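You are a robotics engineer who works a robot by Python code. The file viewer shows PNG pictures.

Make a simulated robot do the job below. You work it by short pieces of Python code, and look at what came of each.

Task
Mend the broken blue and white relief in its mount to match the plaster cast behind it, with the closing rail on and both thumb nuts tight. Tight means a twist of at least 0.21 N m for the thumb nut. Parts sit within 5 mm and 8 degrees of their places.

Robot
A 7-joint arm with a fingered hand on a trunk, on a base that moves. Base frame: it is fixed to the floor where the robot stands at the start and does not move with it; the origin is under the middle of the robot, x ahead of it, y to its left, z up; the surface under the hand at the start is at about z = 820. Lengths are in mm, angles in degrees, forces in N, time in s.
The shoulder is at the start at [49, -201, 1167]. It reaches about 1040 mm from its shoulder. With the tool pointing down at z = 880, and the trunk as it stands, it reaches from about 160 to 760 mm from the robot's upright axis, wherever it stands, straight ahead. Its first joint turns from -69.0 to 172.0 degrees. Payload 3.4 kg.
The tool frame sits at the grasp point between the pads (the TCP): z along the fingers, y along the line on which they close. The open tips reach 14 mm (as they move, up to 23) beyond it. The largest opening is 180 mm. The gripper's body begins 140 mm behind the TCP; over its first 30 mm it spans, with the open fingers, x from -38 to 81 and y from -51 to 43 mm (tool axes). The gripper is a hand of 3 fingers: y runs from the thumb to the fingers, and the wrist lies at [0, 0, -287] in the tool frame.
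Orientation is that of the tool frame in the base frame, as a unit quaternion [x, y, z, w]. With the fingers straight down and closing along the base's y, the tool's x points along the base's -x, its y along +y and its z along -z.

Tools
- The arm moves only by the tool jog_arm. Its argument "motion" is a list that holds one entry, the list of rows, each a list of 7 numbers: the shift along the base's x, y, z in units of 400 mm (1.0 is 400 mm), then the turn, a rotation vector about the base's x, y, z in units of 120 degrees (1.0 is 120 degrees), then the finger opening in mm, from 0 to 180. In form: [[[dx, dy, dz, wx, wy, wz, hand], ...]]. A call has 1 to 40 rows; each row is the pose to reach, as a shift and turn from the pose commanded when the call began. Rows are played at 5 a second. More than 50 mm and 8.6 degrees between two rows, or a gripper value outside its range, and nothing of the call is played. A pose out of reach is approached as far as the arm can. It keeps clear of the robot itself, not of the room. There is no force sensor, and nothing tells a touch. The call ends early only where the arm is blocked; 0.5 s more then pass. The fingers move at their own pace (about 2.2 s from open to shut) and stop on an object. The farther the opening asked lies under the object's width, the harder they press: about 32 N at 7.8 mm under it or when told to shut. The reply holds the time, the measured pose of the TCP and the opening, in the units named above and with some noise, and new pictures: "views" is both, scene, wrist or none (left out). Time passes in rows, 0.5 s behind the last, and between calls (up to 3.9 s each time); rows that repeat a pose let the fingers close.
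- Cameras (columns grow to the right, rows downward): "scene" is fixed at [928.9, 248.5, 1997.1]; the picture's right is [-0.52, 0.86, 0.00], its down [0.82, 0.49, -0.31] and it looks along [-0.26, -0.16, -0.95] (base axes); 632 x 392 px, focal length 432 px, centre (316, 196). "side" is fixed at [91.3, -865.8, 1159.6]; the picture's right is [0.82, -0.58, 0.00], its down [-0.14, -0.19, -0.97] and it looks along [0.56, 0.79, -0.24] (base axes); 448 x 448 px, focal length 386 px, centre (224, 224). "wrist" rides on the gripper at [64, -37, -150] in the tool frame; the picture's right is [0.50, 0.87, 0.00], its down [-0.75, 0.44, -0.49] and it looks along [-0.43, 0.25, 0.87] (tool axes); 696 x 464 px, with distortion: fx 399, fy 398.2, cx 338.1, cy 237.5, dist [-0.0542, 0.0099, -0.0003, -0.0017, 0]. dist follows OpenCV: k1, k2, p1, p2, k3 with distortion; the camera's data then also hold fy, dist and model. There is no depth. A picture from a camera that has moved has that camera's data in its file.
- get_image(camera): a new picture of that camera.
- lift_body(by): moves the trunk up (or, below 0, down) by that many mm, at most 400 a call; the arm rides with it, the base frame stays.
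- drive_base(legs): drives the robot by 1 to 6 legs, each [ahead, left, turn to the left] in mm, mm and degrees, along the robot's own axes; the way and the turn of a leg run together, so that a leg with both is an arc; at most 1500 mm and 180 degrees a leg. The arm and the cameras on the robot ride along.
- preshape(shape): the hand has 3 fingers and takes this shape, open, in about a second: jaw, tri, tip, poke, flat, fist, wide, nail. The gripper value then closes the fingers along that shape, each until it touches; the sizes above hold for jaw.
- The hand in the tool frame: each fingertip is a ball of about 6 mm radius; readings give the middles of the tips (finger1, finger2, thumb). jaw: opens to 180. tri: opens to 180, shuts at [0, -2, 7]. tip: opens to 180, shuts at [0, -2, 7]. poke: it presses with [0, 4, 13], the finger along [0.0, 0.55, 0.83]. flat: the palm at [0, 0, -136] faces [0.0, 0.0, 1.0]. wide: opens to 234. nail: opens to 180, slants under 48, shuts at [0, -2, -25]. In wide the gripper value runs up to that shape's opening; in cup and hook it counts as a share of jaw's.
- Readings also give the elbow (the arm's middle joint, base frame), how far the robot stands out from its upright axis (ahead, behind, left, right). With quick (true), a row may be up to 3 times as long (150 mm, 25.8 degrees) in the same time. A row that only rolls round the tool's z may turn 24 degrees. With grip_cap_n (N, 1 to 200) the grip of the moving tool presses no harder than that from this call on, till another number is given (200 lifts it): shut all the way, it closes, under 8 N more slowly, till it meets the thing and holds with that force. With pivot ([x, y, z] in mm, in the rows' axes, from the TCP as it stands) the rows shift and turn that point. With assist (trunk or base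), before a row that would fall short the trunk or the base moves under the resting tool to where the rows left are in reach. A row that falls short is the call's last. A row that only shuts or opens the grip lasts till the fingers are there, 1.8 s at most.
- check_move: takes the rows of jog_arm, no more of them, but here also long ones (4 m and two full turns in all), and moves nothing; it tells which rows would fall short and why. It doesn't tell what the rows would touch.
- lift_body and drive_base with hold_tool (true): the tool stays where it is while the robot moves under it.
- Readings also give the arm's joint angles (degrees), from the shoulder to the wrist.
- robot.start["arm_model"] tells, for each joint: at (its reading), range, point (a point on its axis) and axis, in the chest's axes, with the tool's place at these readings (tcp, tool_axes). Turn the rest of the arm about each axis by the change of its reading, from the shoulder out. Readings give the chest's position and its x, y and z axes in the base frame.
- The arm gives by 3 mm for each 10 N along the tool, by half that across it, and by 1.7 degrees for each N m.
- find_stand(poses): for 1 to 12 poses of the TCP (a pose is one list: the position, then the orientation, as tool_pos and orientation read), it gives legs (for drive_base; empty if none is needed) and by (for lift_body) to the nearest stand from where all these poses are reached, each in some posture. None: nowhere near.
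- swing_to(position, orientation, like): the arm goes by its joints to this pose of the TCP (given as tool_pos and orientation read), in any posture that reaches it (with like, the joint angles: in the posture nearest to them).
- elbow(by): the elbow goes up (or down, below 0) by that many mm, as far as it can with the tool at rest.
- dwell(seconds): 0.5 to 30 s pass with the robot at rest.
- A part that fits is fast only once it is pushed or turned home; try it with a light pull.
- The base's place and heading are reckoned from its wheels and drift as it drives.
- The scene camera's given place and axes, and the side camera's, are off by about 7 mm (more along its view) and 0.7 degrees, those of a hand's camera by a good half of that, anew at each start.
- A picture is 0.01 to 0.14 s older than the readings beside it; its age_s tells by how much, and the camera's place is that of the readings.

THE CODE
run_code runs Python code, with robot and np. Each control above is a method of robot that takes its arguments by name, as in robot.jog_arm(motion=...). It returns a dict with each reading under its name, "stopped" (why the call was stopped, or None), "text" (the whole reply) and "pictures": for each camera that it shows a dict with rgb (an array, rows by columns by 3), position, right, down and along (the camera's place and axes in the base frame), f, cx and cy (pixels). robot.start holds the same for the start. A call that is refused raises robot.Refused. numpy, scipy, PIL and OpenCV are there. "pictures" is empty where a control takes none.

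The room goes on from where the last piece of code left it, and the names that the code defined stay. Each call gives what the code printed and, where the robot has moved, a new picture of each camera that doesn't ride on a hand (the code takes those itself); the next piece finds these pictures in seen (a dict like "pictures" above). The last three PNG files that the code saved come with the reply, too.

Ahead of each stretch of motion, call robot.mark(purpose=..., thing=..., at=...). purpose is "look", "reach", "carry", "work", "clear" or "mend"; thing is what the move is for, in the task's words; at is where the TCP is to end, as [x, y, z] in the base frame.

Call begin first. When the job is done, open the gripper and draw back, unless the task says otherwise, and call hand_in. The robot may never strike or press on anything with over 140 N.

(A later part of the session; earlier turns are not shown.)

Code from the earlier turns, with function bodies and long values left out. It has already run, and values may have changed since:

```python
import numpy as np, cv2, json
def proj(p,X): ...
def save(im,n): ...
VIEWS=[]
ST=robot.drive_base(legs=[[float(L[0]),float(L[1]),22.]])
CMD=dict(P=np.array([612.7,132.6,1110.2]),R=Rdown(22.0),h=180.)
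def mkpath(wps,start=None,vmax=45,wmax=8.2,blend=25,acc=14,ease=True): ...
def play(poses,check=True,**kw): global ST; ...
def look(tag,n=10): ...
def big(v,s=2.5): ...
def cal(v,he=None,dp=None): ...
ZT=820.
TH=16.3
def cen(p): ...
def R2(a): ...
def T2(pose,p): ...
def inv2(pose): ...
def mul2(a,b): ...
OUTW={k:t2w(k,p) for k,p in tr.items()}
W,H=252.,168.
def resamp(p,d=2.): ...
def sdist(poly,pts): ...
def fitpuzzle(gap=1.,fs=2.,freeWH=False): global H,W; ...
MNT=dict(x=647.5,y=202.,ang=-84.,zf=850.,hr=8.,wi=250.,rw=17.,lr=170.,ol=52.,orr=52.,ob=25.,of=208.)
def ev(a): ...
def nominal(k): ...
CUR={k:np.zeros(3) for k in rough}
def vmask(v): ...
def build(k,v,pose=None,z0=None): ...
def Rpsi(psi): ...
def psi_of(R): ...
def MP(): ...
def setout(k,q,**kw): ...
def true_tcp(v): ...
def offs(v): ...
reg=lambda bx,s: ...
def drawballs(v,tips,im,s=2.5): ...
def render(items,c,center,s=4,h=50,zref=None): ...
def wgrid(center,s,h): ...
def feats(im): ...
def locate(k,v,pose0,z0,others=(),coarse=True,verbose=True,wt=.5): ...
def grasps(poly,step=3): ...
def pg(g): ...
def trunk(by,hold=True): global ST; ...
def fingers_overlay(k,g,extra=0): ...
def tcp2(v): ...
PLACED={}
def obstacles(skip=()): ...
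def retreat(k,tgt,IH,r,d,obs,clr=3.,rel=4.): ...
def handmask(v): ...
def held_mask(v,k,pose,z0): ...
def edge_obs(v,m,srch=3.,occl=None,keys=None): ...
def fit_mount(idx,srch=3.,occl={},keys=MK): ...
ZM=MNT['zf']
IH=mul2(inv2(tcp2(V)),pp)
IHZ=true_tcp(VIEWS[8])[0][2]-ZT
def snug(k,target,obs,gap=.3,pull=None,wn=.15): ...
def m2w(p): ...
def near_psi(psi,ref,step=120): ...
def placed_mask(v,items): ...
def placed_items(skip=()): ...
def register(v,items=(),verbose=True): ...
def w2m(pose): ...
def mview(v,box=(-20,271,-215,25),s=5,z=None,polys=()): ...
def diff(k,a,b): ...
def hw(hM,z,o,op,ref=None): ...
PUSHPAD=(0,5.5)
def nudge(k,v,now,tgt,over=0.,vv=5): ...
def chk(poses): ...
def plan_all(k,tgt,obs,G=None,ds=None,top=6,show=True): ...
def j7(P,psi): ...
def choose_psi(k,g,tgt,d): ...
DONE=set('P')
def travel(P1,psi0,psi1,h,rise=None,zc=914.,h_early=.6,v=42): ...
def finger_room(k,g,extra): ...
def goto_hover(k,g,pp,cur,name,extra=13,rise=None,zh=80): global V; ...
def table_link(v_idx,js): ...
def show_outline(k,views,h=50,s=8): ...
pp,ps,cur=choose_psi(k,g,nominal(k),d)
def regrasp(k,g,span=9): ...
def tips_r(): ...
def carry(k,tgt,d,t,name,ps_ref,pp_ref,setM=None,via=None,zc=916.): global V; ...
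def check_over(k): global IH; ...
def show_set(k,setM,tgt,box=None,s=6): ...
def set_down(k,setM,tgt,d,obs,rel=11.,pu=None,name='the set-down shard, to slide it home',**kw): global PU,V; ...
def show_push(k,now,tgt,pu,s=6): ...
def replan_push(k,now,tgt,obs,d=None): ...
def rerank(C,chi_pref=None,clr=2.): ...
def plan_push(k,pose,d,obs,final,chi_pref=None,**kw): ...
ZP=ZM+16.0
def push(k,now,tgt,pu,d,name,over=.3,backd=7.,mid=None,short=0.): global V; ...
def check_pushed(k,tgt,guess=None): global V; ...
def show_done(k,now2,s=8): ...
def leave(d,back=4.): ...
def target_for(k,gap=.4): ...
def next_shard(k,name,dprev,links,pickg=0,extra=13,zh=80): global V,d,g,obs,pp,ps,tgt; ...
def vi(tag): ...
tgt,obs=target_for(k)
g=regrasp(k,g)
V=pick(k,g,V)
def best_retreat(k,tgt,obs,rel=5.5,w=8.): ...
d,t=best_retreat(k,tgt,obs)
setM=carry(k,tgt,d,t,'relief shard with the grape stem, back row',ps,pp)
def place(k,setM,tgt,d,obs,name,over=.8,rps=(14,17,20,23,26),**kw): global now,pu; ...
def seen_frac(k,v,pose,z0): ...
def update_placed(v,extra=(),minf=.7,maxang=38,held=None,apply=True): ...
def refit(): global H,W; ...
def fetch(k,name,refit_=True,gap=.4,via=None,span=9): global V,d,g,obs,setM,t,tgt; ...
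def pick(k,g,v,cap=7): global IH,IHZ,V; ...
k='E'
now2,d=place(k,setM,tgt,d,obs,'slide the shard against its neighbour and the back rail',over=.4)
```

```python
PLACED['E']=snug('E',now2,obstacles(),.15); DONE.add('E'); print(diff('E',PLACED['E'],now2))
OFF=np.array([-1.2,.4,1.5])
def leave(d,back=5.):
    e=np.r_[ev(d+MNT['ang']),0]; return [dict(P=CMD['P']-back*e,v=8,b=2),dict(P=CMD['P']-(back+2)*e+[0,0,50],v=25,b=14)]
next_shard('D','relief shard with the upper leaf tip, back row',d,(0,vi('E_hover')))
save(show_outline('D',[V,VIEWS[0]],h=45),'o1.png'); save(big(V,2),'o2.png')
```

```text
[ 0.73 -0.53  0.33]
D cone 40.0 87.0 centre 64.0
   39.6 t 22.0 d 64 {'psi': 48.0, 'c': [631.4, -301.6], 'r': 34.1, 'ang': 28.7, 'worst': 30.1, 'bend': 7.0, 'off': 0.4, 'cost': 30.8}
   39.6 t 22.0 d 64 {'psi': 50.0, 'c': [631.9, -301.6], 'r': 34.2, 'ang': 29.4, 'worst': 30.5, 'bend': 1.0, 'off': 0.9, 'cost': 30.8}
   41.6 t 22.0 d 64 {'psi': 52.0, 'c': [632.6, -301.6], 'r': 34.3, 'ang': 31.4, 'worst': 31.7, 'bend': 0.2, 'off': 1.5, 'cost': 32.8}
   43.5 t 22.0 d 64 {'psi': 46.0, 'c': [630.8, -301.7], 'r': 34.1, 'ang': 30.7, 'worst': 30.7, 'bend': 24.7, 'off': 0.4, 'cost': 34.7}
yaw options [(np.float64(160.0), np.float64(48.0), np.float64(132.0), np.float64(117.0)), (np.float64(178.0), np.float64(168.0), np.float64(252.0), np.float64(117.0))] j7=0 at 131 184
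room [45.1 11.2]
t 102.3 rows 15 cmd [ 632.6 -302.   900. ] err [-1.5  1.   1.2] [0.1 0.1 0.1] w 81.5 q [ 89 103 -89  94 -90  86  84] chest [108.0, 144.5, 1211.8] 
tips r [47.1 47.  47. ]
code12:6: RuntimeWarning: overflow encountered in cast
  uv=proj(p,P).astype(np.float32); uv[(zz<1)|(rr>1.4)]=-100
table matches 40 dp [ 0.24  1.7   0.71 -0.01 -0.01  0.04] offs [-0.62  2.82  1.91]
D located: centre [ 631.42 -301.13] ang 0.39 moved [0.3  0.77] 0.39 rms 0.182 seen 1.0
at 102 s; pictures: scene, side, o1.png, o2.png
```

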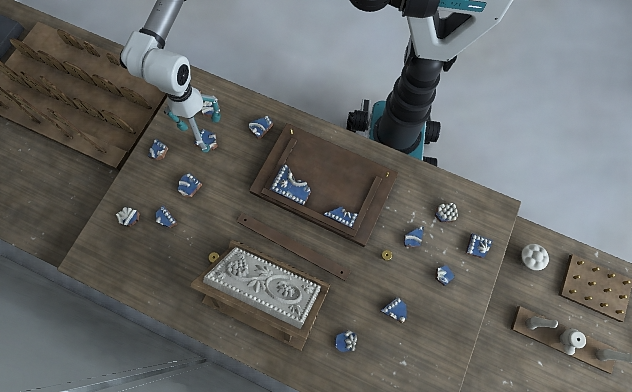

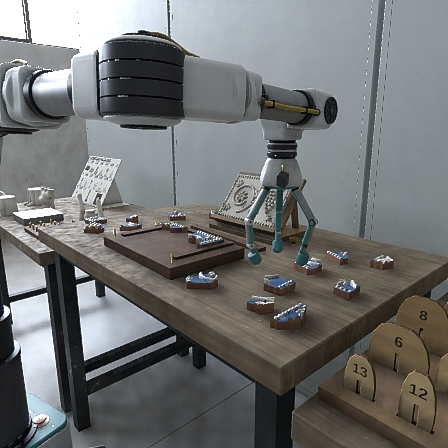

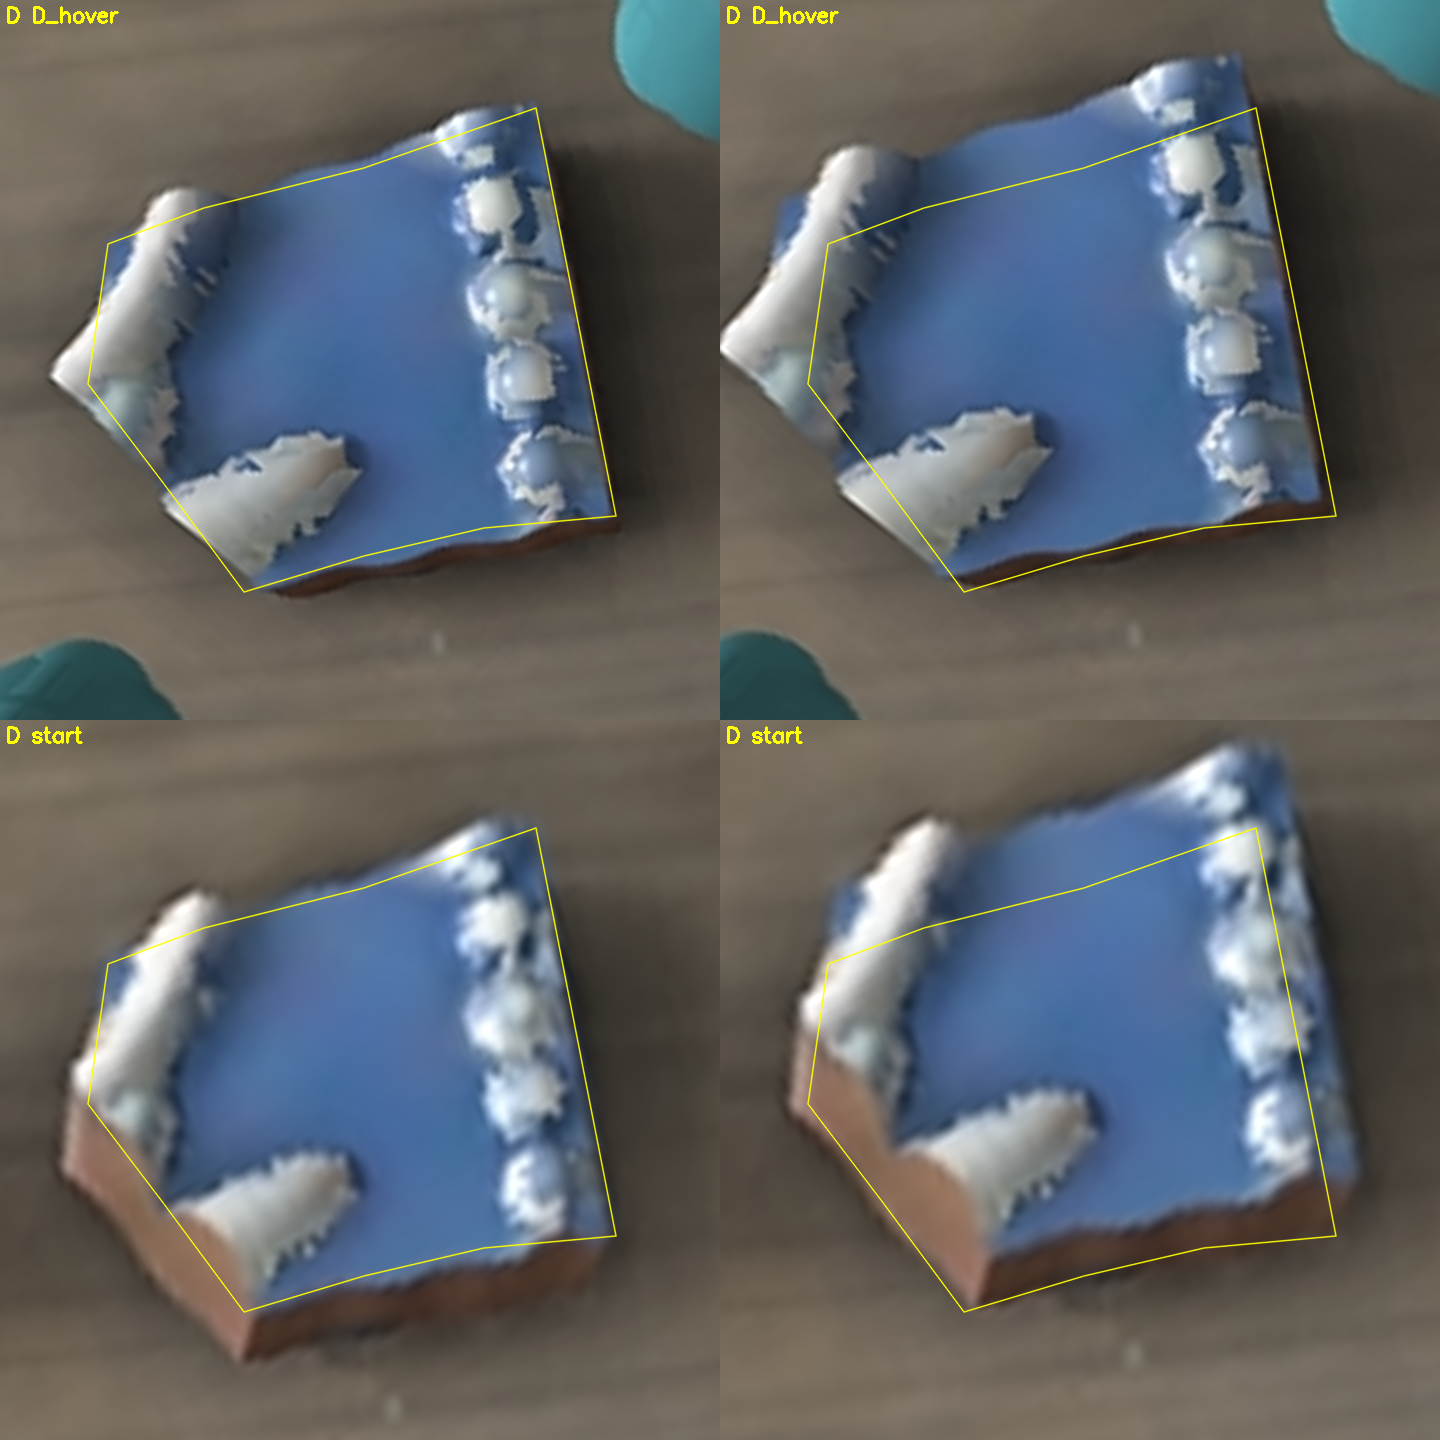

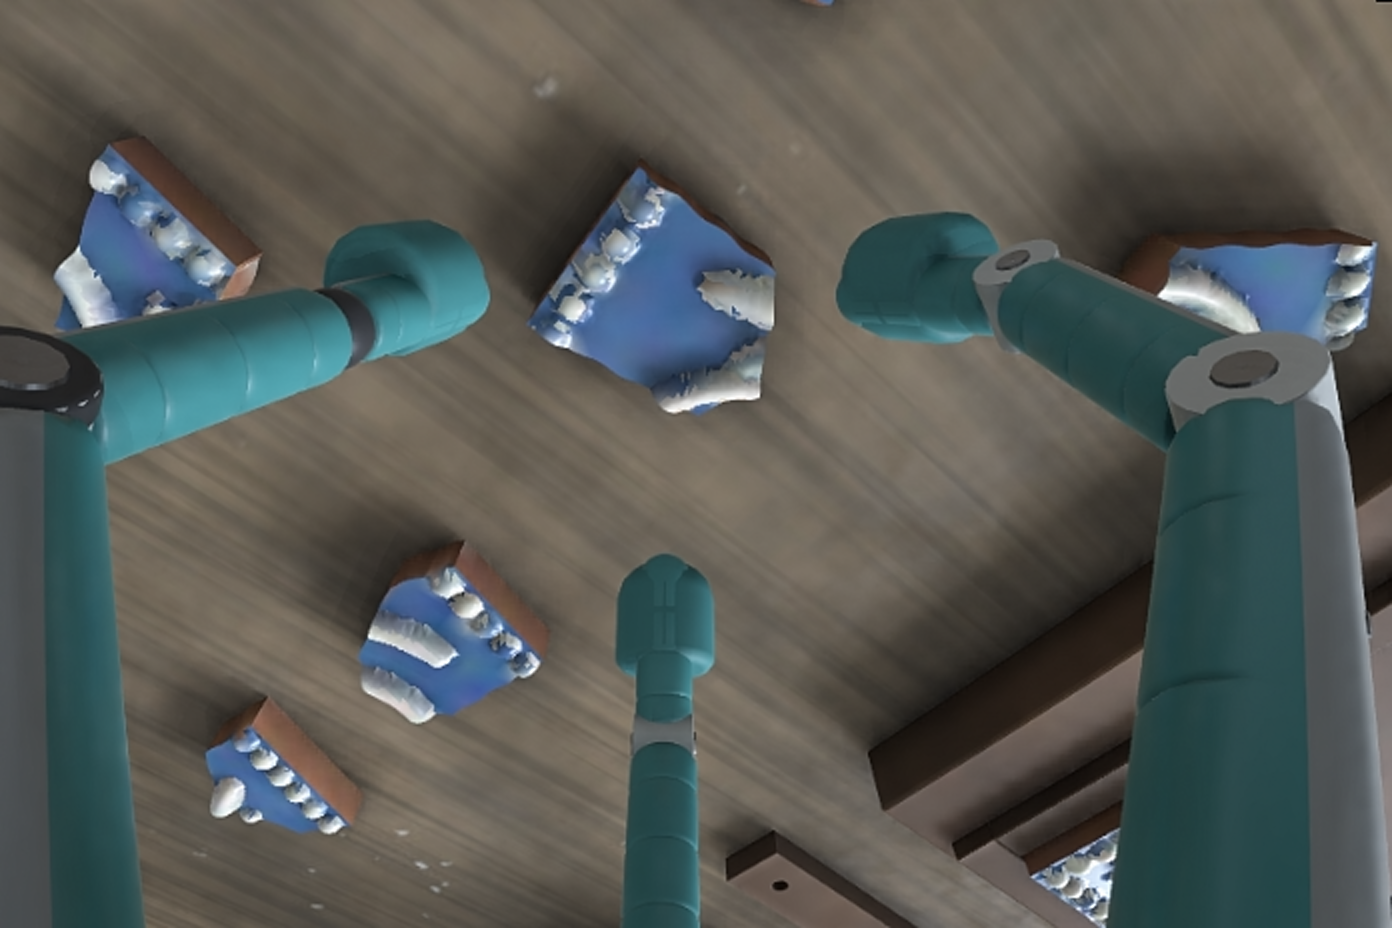

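```python
setout('D',[(535,106),(611,516),(560,521),(520,536),(480,534),(440,541),(390,558),(350,562),(310,568),(256,589),(210,538),(170,485),(120,435),(72,390),(88,330),(100,280),(106,242),(160,220),(230,205),(280,180),(330,164),(380,158),(430,133),(480,118)],h=45)
k='D'; fetch(k,'relief shard with the upper leaf tip, back row',gap=.6)
```

```text
W,H 246.1766508216437 167.51378053988054 median abs 0.34522108848039335 rms 0.7595673940315507 mean 0.03329428099549296
target vs nominal [ 2.44  0.21 -0.05]
grasp {'psi': 51.0, 'c': [632.3, -301.3], 'r': 34.2, 'ang': 35.7, 'worst': 38.9, 'bend': 10.1, 'off': 1.0, 'cost': 39.6}
room [43.8 11.2]
t 105.2 rows 8 cmd [ 632.9 -304.1  836.4] err [-1.7  0.3  1.2] [ 0.1  0.1 -0.3] w 52.1 q [ 84 102 -95  92 -89  76  81] chest [108.2, 144.4, 1211.7] 
tips [[29.2, 16.4, 7.0], [-27.3, 15.0, 7.4], [-0.7, -31.3, 7.3]] expected w 56.5
D located: centre [ 631.98 -301.3 ] ang 1.52 moved [0.57 0.35] 1.52 rms 0.132 seen 0.89
grip height 16.4 tcp-plan [ 0.1 -1.1]
cone 41.0 89.0 [(54, np.float64(24.0)), (58, np.float64(23.0)), (61, np.float64(22.5)), (65, np.float64(21.5)), (69, np.float64(21.5)), (72, np.float64(21.5)), (76, np.float64(22.0))]
t 109.2 rows 17 cmd [613.7  85.  906.4] err [0.1 0.9 0.4] [-0.1 -0.3 -0.2] w 50.8 q [ 91  62 -88 109 -92  90  55] chest [110.5, 146.3, 1206.8] 
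reg n 70 ['Bin', 'Bout', 'Lend', 'Lin', 'Lout', 'OB1', 'OF', 'OL', 'Rin'] med 0.25 dp [ 0.82  0.18  0.03 -0.03  0.21 -0.05] offs [0.06 2.11 0.17] -0.14
D located: centre [611.91  86.49] ang 85.47 moved [-0.69 -0.35] 0.69 rms 0.188 seen 0.9
placed moved {'J': [-1.09, 0.7, 0.47]}
at 109 s; pictures: scene, side, o2.png, o1.png
```

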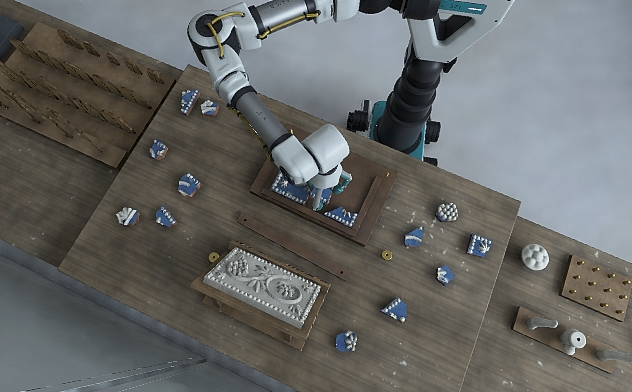

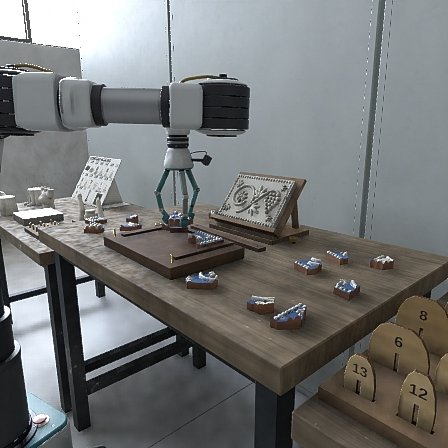

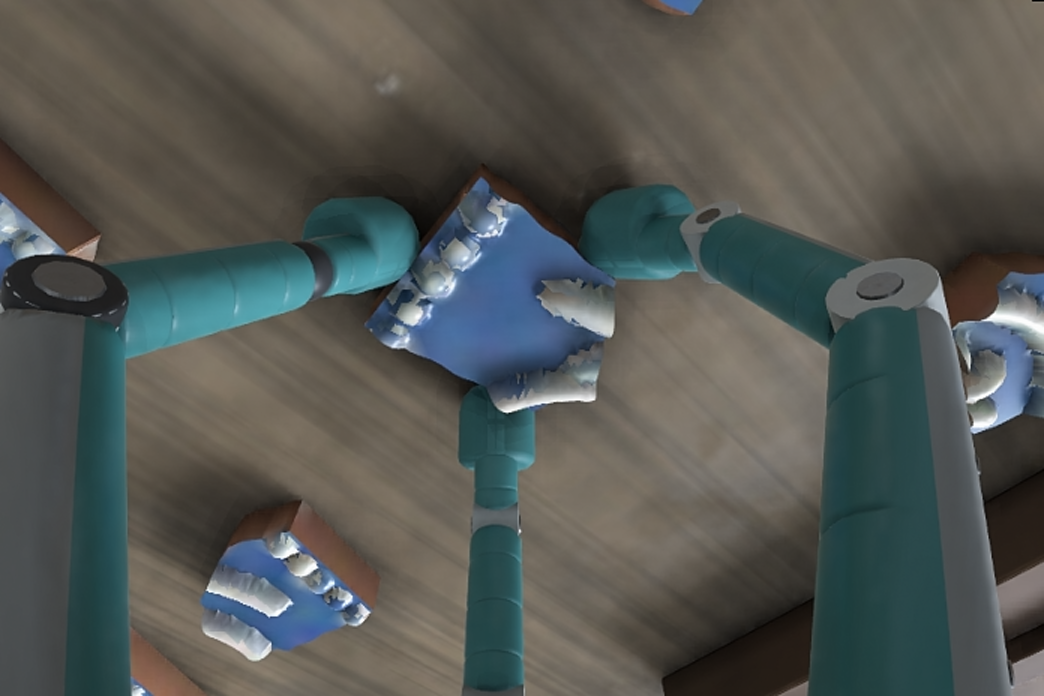

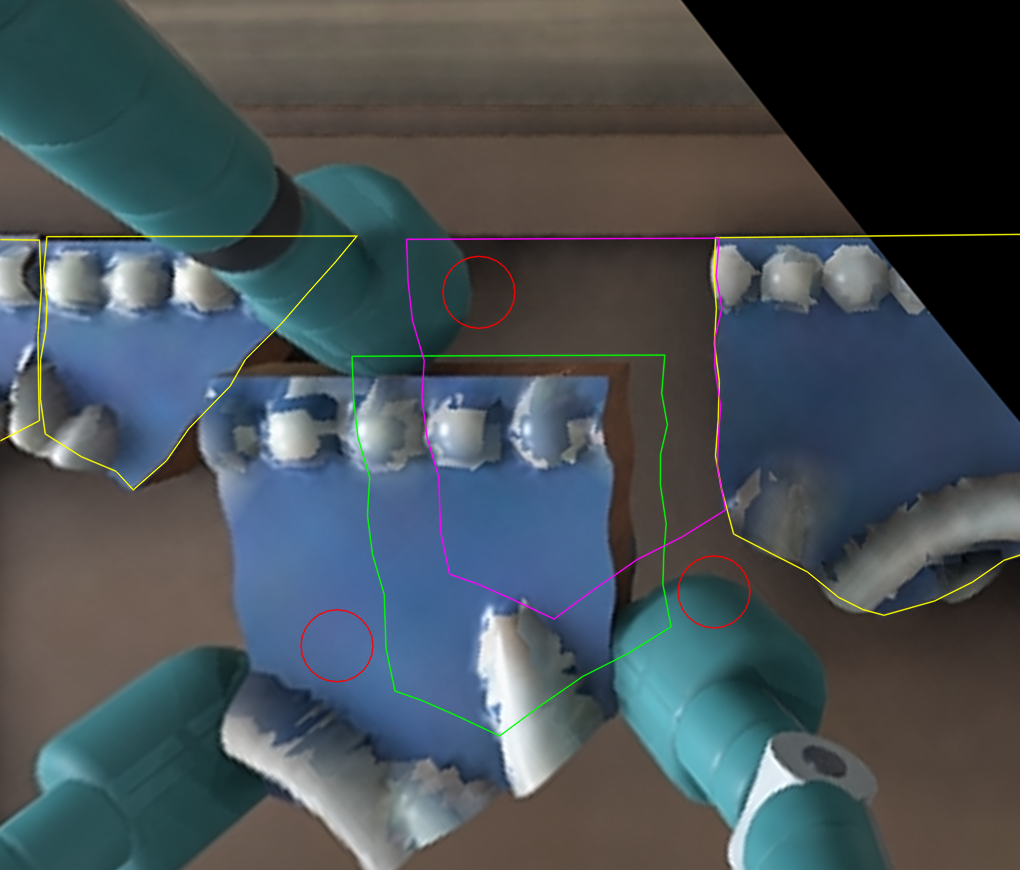

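```python
obs=obstacles(); tgt=snug(k,nominal(k)+[1.0,.3,0],obs,.6); print(diff(k,tgt,nominal(k)),obs(resamp(T2(tgt,OUTW[k]),1.)).min())
d,t=best_retreat(k,tgt,obs); setM=np.r_[tgt[:2]-t*ev(d),tgt[2]]
def set_down(k,setM,tgt,d,obs,rel=11.,pu=None,name='the set-down shard, to slide it home',**kw):
    global V,PU
    o,op=offs(V); t2M=mul2(setM,inv2(IH)); tw=mul2(MP(),t2M)
    if pu is None:
        C=plan_push(k,setM,d,obs,tgt,pad=PUSHPAD,chi_pref=t2M[2]+180,**kw); pu=C[0]
    PU=pu; print('push',pg(pu))
    Pd=np.r_[tw[:2],ZM+IHZ-.3]-o; Rd=Rpsi(tw[2]-op); w=ST['width']+rel
    path=mkpath([dict(P=Pd+[0,0,24],R=Rd,v=12),dict(P=Pd,v=8)],blend=6)+[(Pd,Rd,CMD['h']),(Pd,Rd,w)]
    play(path)
    face=near_psi(pu['chi']+180+MNT['ang'],psi_of(Rd),360); psi_p=near_psi(face,psi_of(Rd))
    if abs(face-psi_of(Rd))<95: psi_p=face
    Pp=np.r_[m2w(pu['hc']-6*ev(d)),ZM+16+38]-o
    robot.mark(purpose='reach',thing=name,at=[Pp[0],Pp[1],ZM+16])
    Pu=Pd+[0,0,40]; hh=2*(pu['rp']-6); Rm=Rpsi(psi_of(Rd)+.6*(psi_p-op-psi_of(Rd)))
    play(mkpath([dict(P=Pu,v=16,b=9),dict(P=Pu+.6*(Pp-Pu),R=Rm,h=hh,hk=1.5),dict(P=Pp,R=Rpsi(psi_p-op))]))
    print('tips r',np.linalg.norm(np.array(ST['fingertips'])[:,:2],axis=1).round(1))
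    V=look(k+'_set'); register(V,[(k,mul2(MP(),setM),ZM)])
    now=w2m(locate(k,V,mul2(MP(),setM),ZM,others=placed_items())); f,_=seen_frac(k,V,mul2(MP(),now),ZM); dv=diff(k,now,setM); print('vs plan',dv,'seen',round(f,2))
    if f<.6 and np.abs(dv).max()<2.5:
        c0=cen(OUTW[k]); a=setM[2]+dv[2]/2; now=np.r_[T2(setM,c0)+dv[:2]/2-R2(a)@c0,a]
    print('to go',diff(k,tgt,now)); return now
now2,d=place(k,setM,tgt,d,obs,'slide the shard against its neighbour and the back rail',over=.4)
update_placed(V,extra=[(k,mul2(MP(),now2),ZM)])
```

```text
[ 0.84  0.21 -0.17] 0.5964026
cone 42.0 91.0 [(55, np.float64(24.5)), (59, np.float64(23.5)), (62, np.float64(22.5)), (66, np.float64(22.0)), (70, np.float64(21.5)), (73, np.float64(21.0)), (77, np.float64(21.0))]
push {'hc': [95.3, -83.8], 'chi': 62.0, 'rp': 23, 'worst': 7.0, 'inc': 64.4, 'bend': 0, 'lat': [13.1, -16.9], 'cl': 18.299999237060547, 'cost': -3.7}
t 111.6 rows 7 cmd [612.4  85.1 867.4] err [-0.9  0.3  0.8] [-0.1  0.1 -0.3] w 61.4 q [ 87  62 -90 109 -95  86  56] chest [110.3, 146.3, 1206.8] 
t 113.6 rows 8 cmd [568.2  97.8 905.3] err [-1.9  0.6 -0.6] [ 0.1 -0.1 -0.2] w 33.9 q [ 90  62 -88 117 -92  90  40] chest [110.4, 146.8, 1208.8] 
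tips r [24.4 24.6 24.1]
reg n 62 ['Bout', 'Lend', 'Lin', 'Lout', 'OF', 'OL', 'Rin'] med 0.26 dp [ 0.68 -0.27 -1.08  0.02 -0.01 -0.12] offs [-1.22  1.42  1.07] -0.34
D located: centre [609.23  84.8 ] ang 84.51 moved [-1.37 -1.73] -0.29 rms 0.138 seen 0.96
vs plan [ 1.6  -1.52 -0.29] seen 0.96
to go [ 7.35 21.62  0.29]
d 71.2 {'hc': [97.7, -86.1], 'chi': 64.0, 'rp': 23, 'worst': 5.8, 'inc': 66.4, 'bend': 0, 'lat': [14.8, -15.2], 'cl': 17.5, 'cost': -6.9}
start room [ 2.1  3.9 29.3] [39.9 45.  74. ]
t 116.0 rows 9 cmd [595.7  88.3 866.4] err [-0.9  0.9  1.5] [-0.1  0.2 -0. ] w 33.9 q [ 87  62 -89 112 -95  86  32] chest [110.3, 146.8, 1208.8] 
reg n 59 ['Bout', 'Lend', 'Lin', 'Lout', 'OF', 'OL'] med 0.08 dp [ 0.77 -1.32  1.14 -0.04  0.09 -0.02] offs [-0.64  0.02  2.07] -0.01
D located: centre [632.52  78.13] ang 84.79 moved [ 1.09 -1.31] -0.0 rms 0.112 seen 0.91
to go [-1.41 -0.96  0.  ] gap -1.06 tips r [23.5 24.  24.1]
placed moved {}
at 116 s; pictures: scene, side, o2.png, o1.png
```

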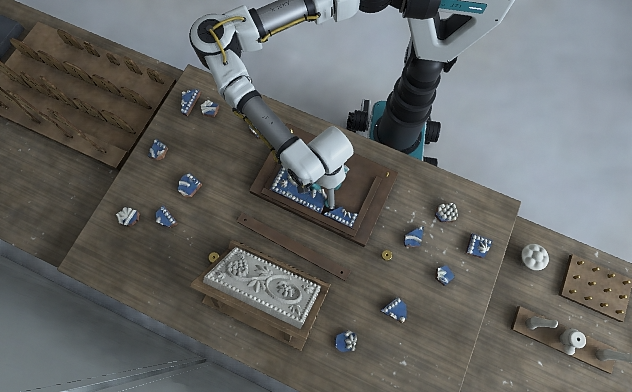

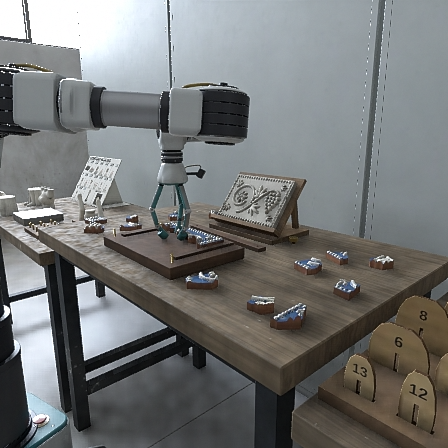

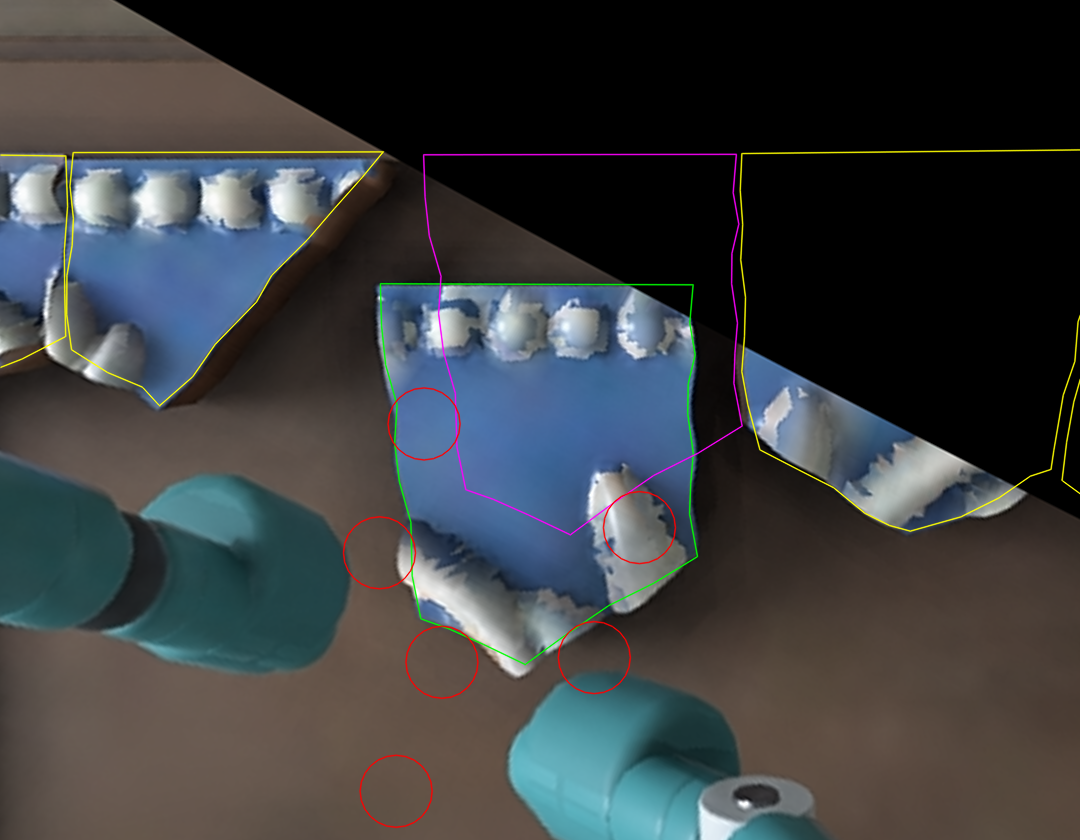

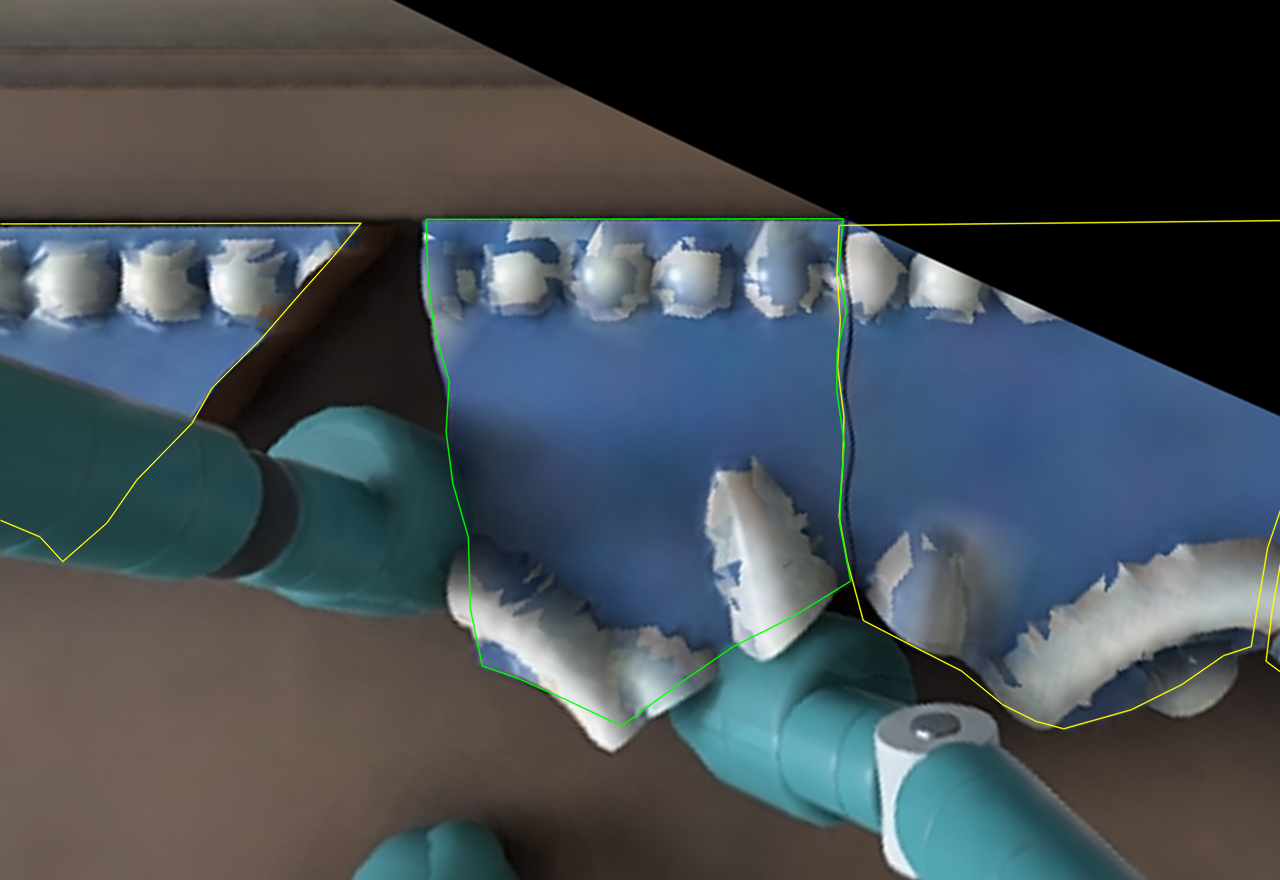

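```python
PLACED['D']=now2+[0,-.4,0]; PLACED['J']=PLACED['J']+[1.,-.2,0]; DONE.add('D')
def rerank(C,chi_pref=None,clr=2.):
    for c in C:
        c['cost']=c['worst']+.2*c['inc']+.6*max(0,c['inc']-50)+.5*min(c['bend'],60)-2.*min(c['lat'][0],-c['lat'][1],13)+(0 if chi_pref is None else .1*abs((c['chi']-chi_pref+60)%120-60))+8*max(0,clr+1.5-c['cl'])
    return sorted(C,key=lambda a:a['cost'])
def push(k,now,tgt,pu,d,name,over=.3,room=5.,mid=None,short=0.):
    global V
    o,op=offs(V); h0=np.r_[pu['hc'],pu['chi']+180]; rel=mul2(inv2(now),h0); h1=mul2(tgt,rel); ob=obstacles(); poly=T2(now,OUTW[k]); F=h0[:2]+pu['rp']*ev(pu['chi']+np.array([60,-60,180.]))
    opts=[]
    for a in d+np.arange(-40,41,10):
        for L in np.arange(5,14,.5):
            f=F-L*ev(a); r_=min(sdist(poly,f).min(),ob(f).min()+1.5)-6
            if r_>=room: opts.append((L+.03*abs(a-d),a,L,r_)); break
        else: opts.append((100-r_,a,L,r_))
    _,a,L,r_=min(opts); back=np.r_[-L*ev(a),0]; print('start back',round(a),L,'room',round(r_,1)); assert r_>3
    last=h0 if mid is None else mul2(mid,rel); e=h1[:2]-last[:2]; e/=np.linalg.norm(e); h1=h1+np.r_[(over-short)*e,0]
    robot.mark(purpose='work',thing=name,at=[*m2w(h1[:2]),ZP])
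    w=[dict(hw(h0+back,ZM+45,o,op),h=2*(pu['rp']-6),v=20,b=4,hk=2),dict(hw(h0+back,ZP,o,op),v=10,b=2.5),dict(hw(h0,ZP,o,op),v=7,b=2)]
    if mid is not None: w.append(dict(hw(last,ZP,o,op),v=7,b=4))
    w.append(dict(hw(h1,ZP,o,op),v=7))
    play(mkpath(w))
    return check_pushed(k,tgt)
next_shard('N','wedge-shaped relief shard with the top of the spiral',d,(1,2,3))
save(show_outline('N',[V,VIEWS[2]],h=50),'o1.png'); save(big(V,2),'o2.png')
```

```text
N cone 50.0 102.0 centre 76.0
   43.4 t 28.5 d 66 {'psi': 12.0, 'c': [577.9, 363.8], 'r': 26.0, 'ang': 25.1, 'worst': 26.6, 'bend': 1.9, 'off': 3.4, 'cost': 28.8}
   43.4 t 36.0 d 76 {'psi': 10.0, 'c': [578.6, 363.5], 'r': 26.0, 'ang': 25.9, 'worst': 25.9, 'bend': 0.6, 'off': 3.8, 'cost': 29.0}
   45.3 t 35.0 d 76 {'psi': 8.0, 'c': [579.2, 363.4], 'r': 26.0, 'ang': 27.9, 'worst': 27.9, 'bend': 0.0, 'off': 4.3, 'cost': 31.3}
   45.9 t 28.5 d 66 {'psi': 14.0, 'c': [577.3, 363.9], 'r': 26.1, 'ang': 27.4, 'worst': 29.2, 'bend': 3.9, 'off': 3.0, 'cost': 31.3}
yaw options [(np.float64(300.0), np.float64(132.0), np.float64(307.0), np.float64(160.0)), (np.float64(307.0), np.float64(252.0), np.float64(67.0), np.float64(160.0))] j7=0 at 205 191
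room [53.5 11.7]
t 118.8 rows 12 cmd [579.1 363.4 900. ] err [-3.3 -0.2  0.3] [-0.1 -0.2 -0.2] w 64.9 q [ 90  21 -88  86 -94  91  74] chest [109.3, 147.6, 1211.4] 
tips r [39.4 39.2 38.6]
table matches 124 dp [-0.58 -0.63 -0.2  -0.13  0.04 -0.01] offs [-3.06 -0.54  1.75]
N located: centre [575.62 361.15] ang 0.29 moved [ 0.41 -0.55] 0.29 rms 0.261 seen 1.0
at 119 s; pictures: scene, side, o1.png, o2.png
```

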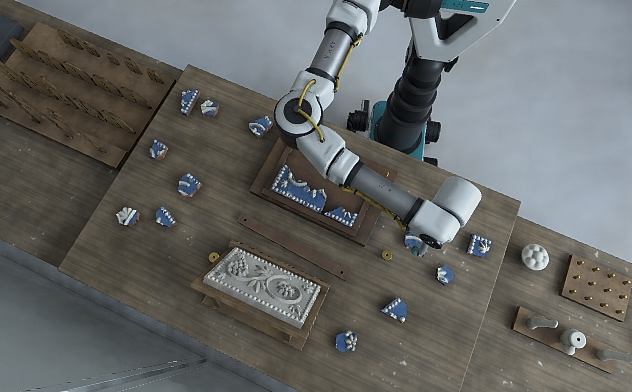

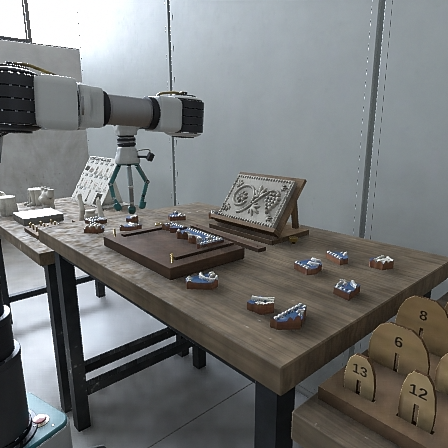

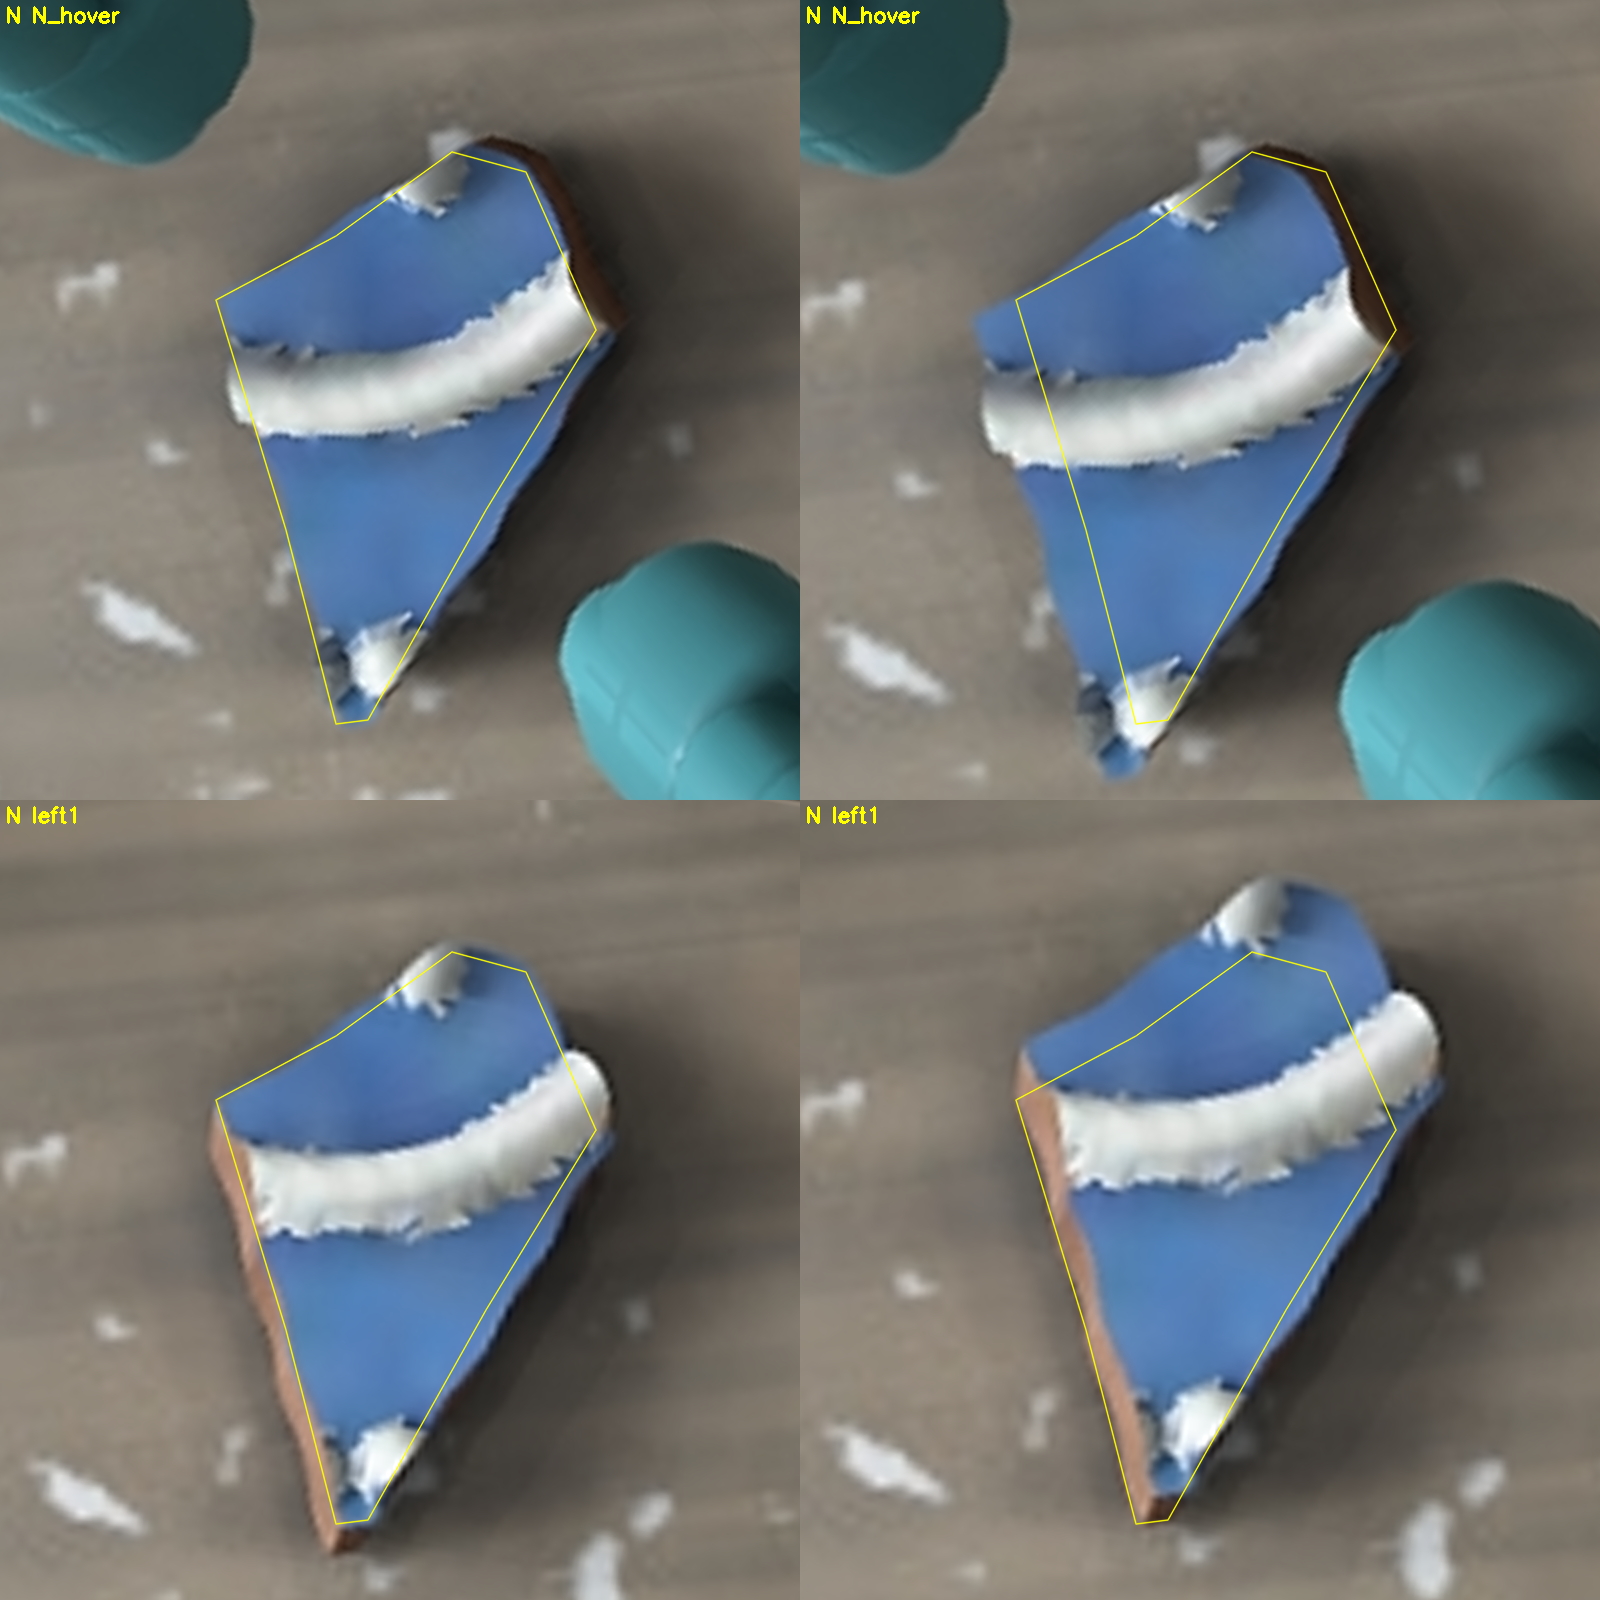

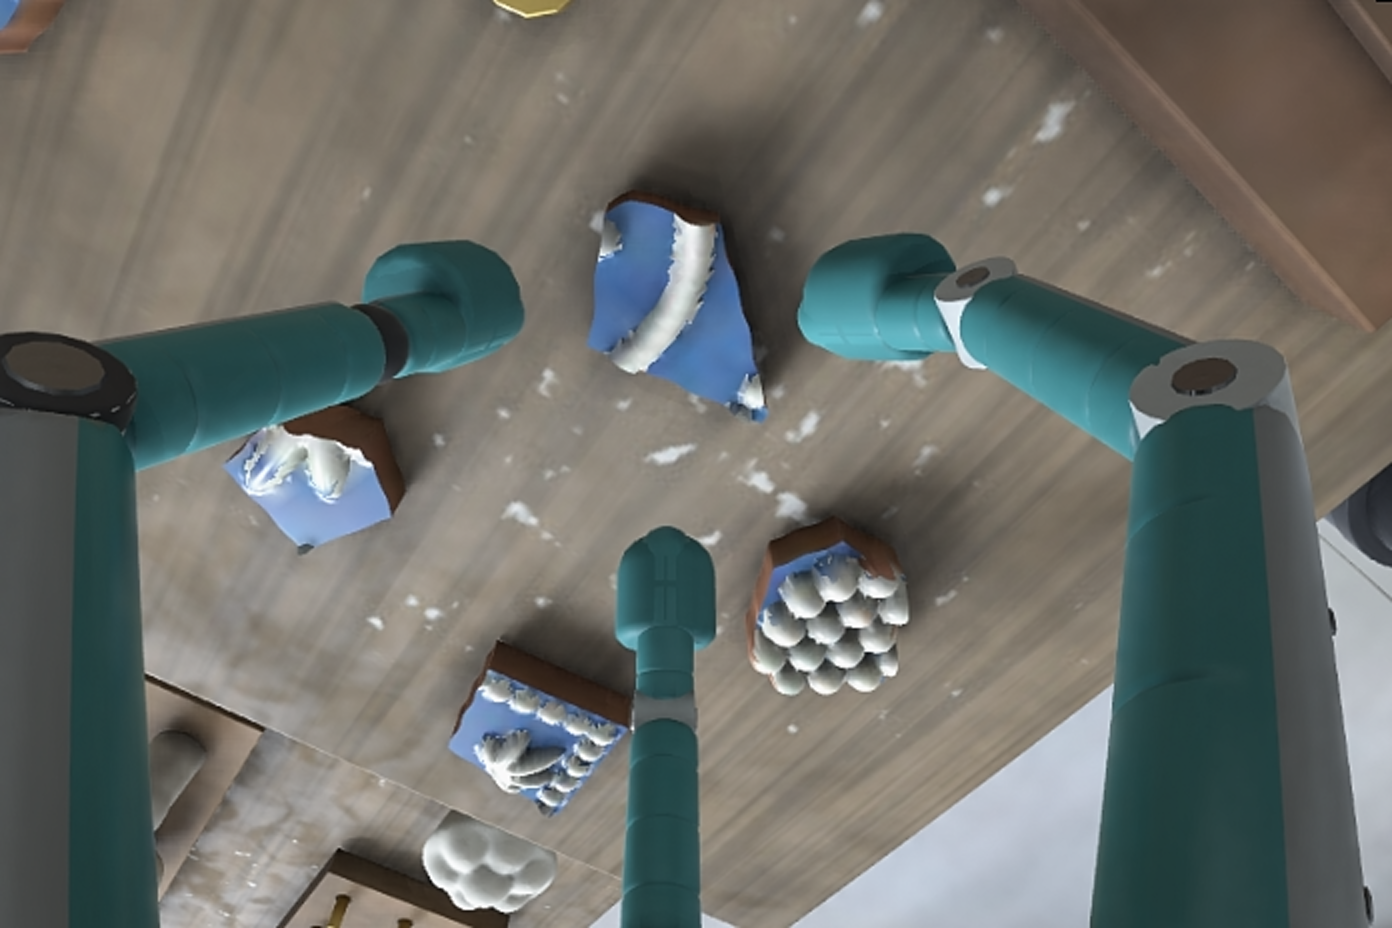

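```python
setout('N',[(217,300),(232,350),(250,415),(275,475),(288,530),(300,585),(322,645),(340,724),(373,721),(410,665),(450,600),(490,548),(520,490),(550,440),(572,385),(613,335),(585,290),(562,240),(528,168),(500,153),(468,148),(400,188),(350,218),(300,258),(260,280)],h=50)
def target_for(k,gap=.4,pull=None,shift=(0,0,0)):
    obs=obstacles(); return snug(k,nominal(k)+np.array(shift),obs,gap,pull=pull),obs
k='N'; fetch(k,'wedge-shaped relief shard with the top of the spiral',gap=.6)
```

```text
W,H 246.68796702332358 167.62809250552098 median abs 0.35349799557704864 rms 0.7539010116833693 mean 0.03248220639607756
target vs nominal [0. 0. 0.]
grasp {'psi': 7.0, 'c': [579.6, 361.8], 'r': 26.9, 'ang': 23.9, 'worst': 24.0, 'bend': 9.3, 'off': 4.8, 'cost': 29.2}
room [57.7 10.9]
t 121.4 rows 8 cmd [582.7 362.3 836.6] err [-2.5  0.5  1.1] [-0.  -0.   0.1] w 38.7 q [ 85  21 -90  84 -98  86  78] chest [109.4, 147.6, 1211.4] 
tips [[22.9, 13.0, 7.3], [-20.7, 12.2, 7.4], [0.3, -23.3, 7.3]] expected w 41.8
N located: centre [576.64 359.76] ang 0.39 moved [ 1.73 -0.93] 0.39 rms 0.157 seen 0.88
grip height 16.3 tcp-plan [1.1 0. ]
cone 48.0 100.0 [(64, np.float64(30.0)), (68, np.float64(32.0)), (71, np.float64(33.5)), (75, np.float64(34.5)), (79, np.float64(35.5)), (82, np.float64(35.5)), (86, np.float64(36.0))]
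t 128.1 rows 31 cmd [578.4 124.5 906.2] err [-0.8 -0.8  0.4] [ 0.2  0.1 -0.2] w 39.2 q [  91   58  -88  113  -92   90 -106] chest [111.0, 147.7, 1207.8] 
reg n 64 ['Bout', 'Lin', 'Lout', 'OF', 'OL', 'OR', 'Rin', 'Rout'] med 0.26 dp [ 0.67  1.12 -0.59  0.05  0.08  0.04] offs [0.41 1.37 0.71] -0.1
N located: centre [583.79 127.76] ang -183.1 moved [0.76 0.12] 0.34 rms 0.242 seen 0.88
placed moved {'P': [-0.49, -0.58, 0.1]}
at 128 s; pictures: scene, side, o2.png, o1.png
```

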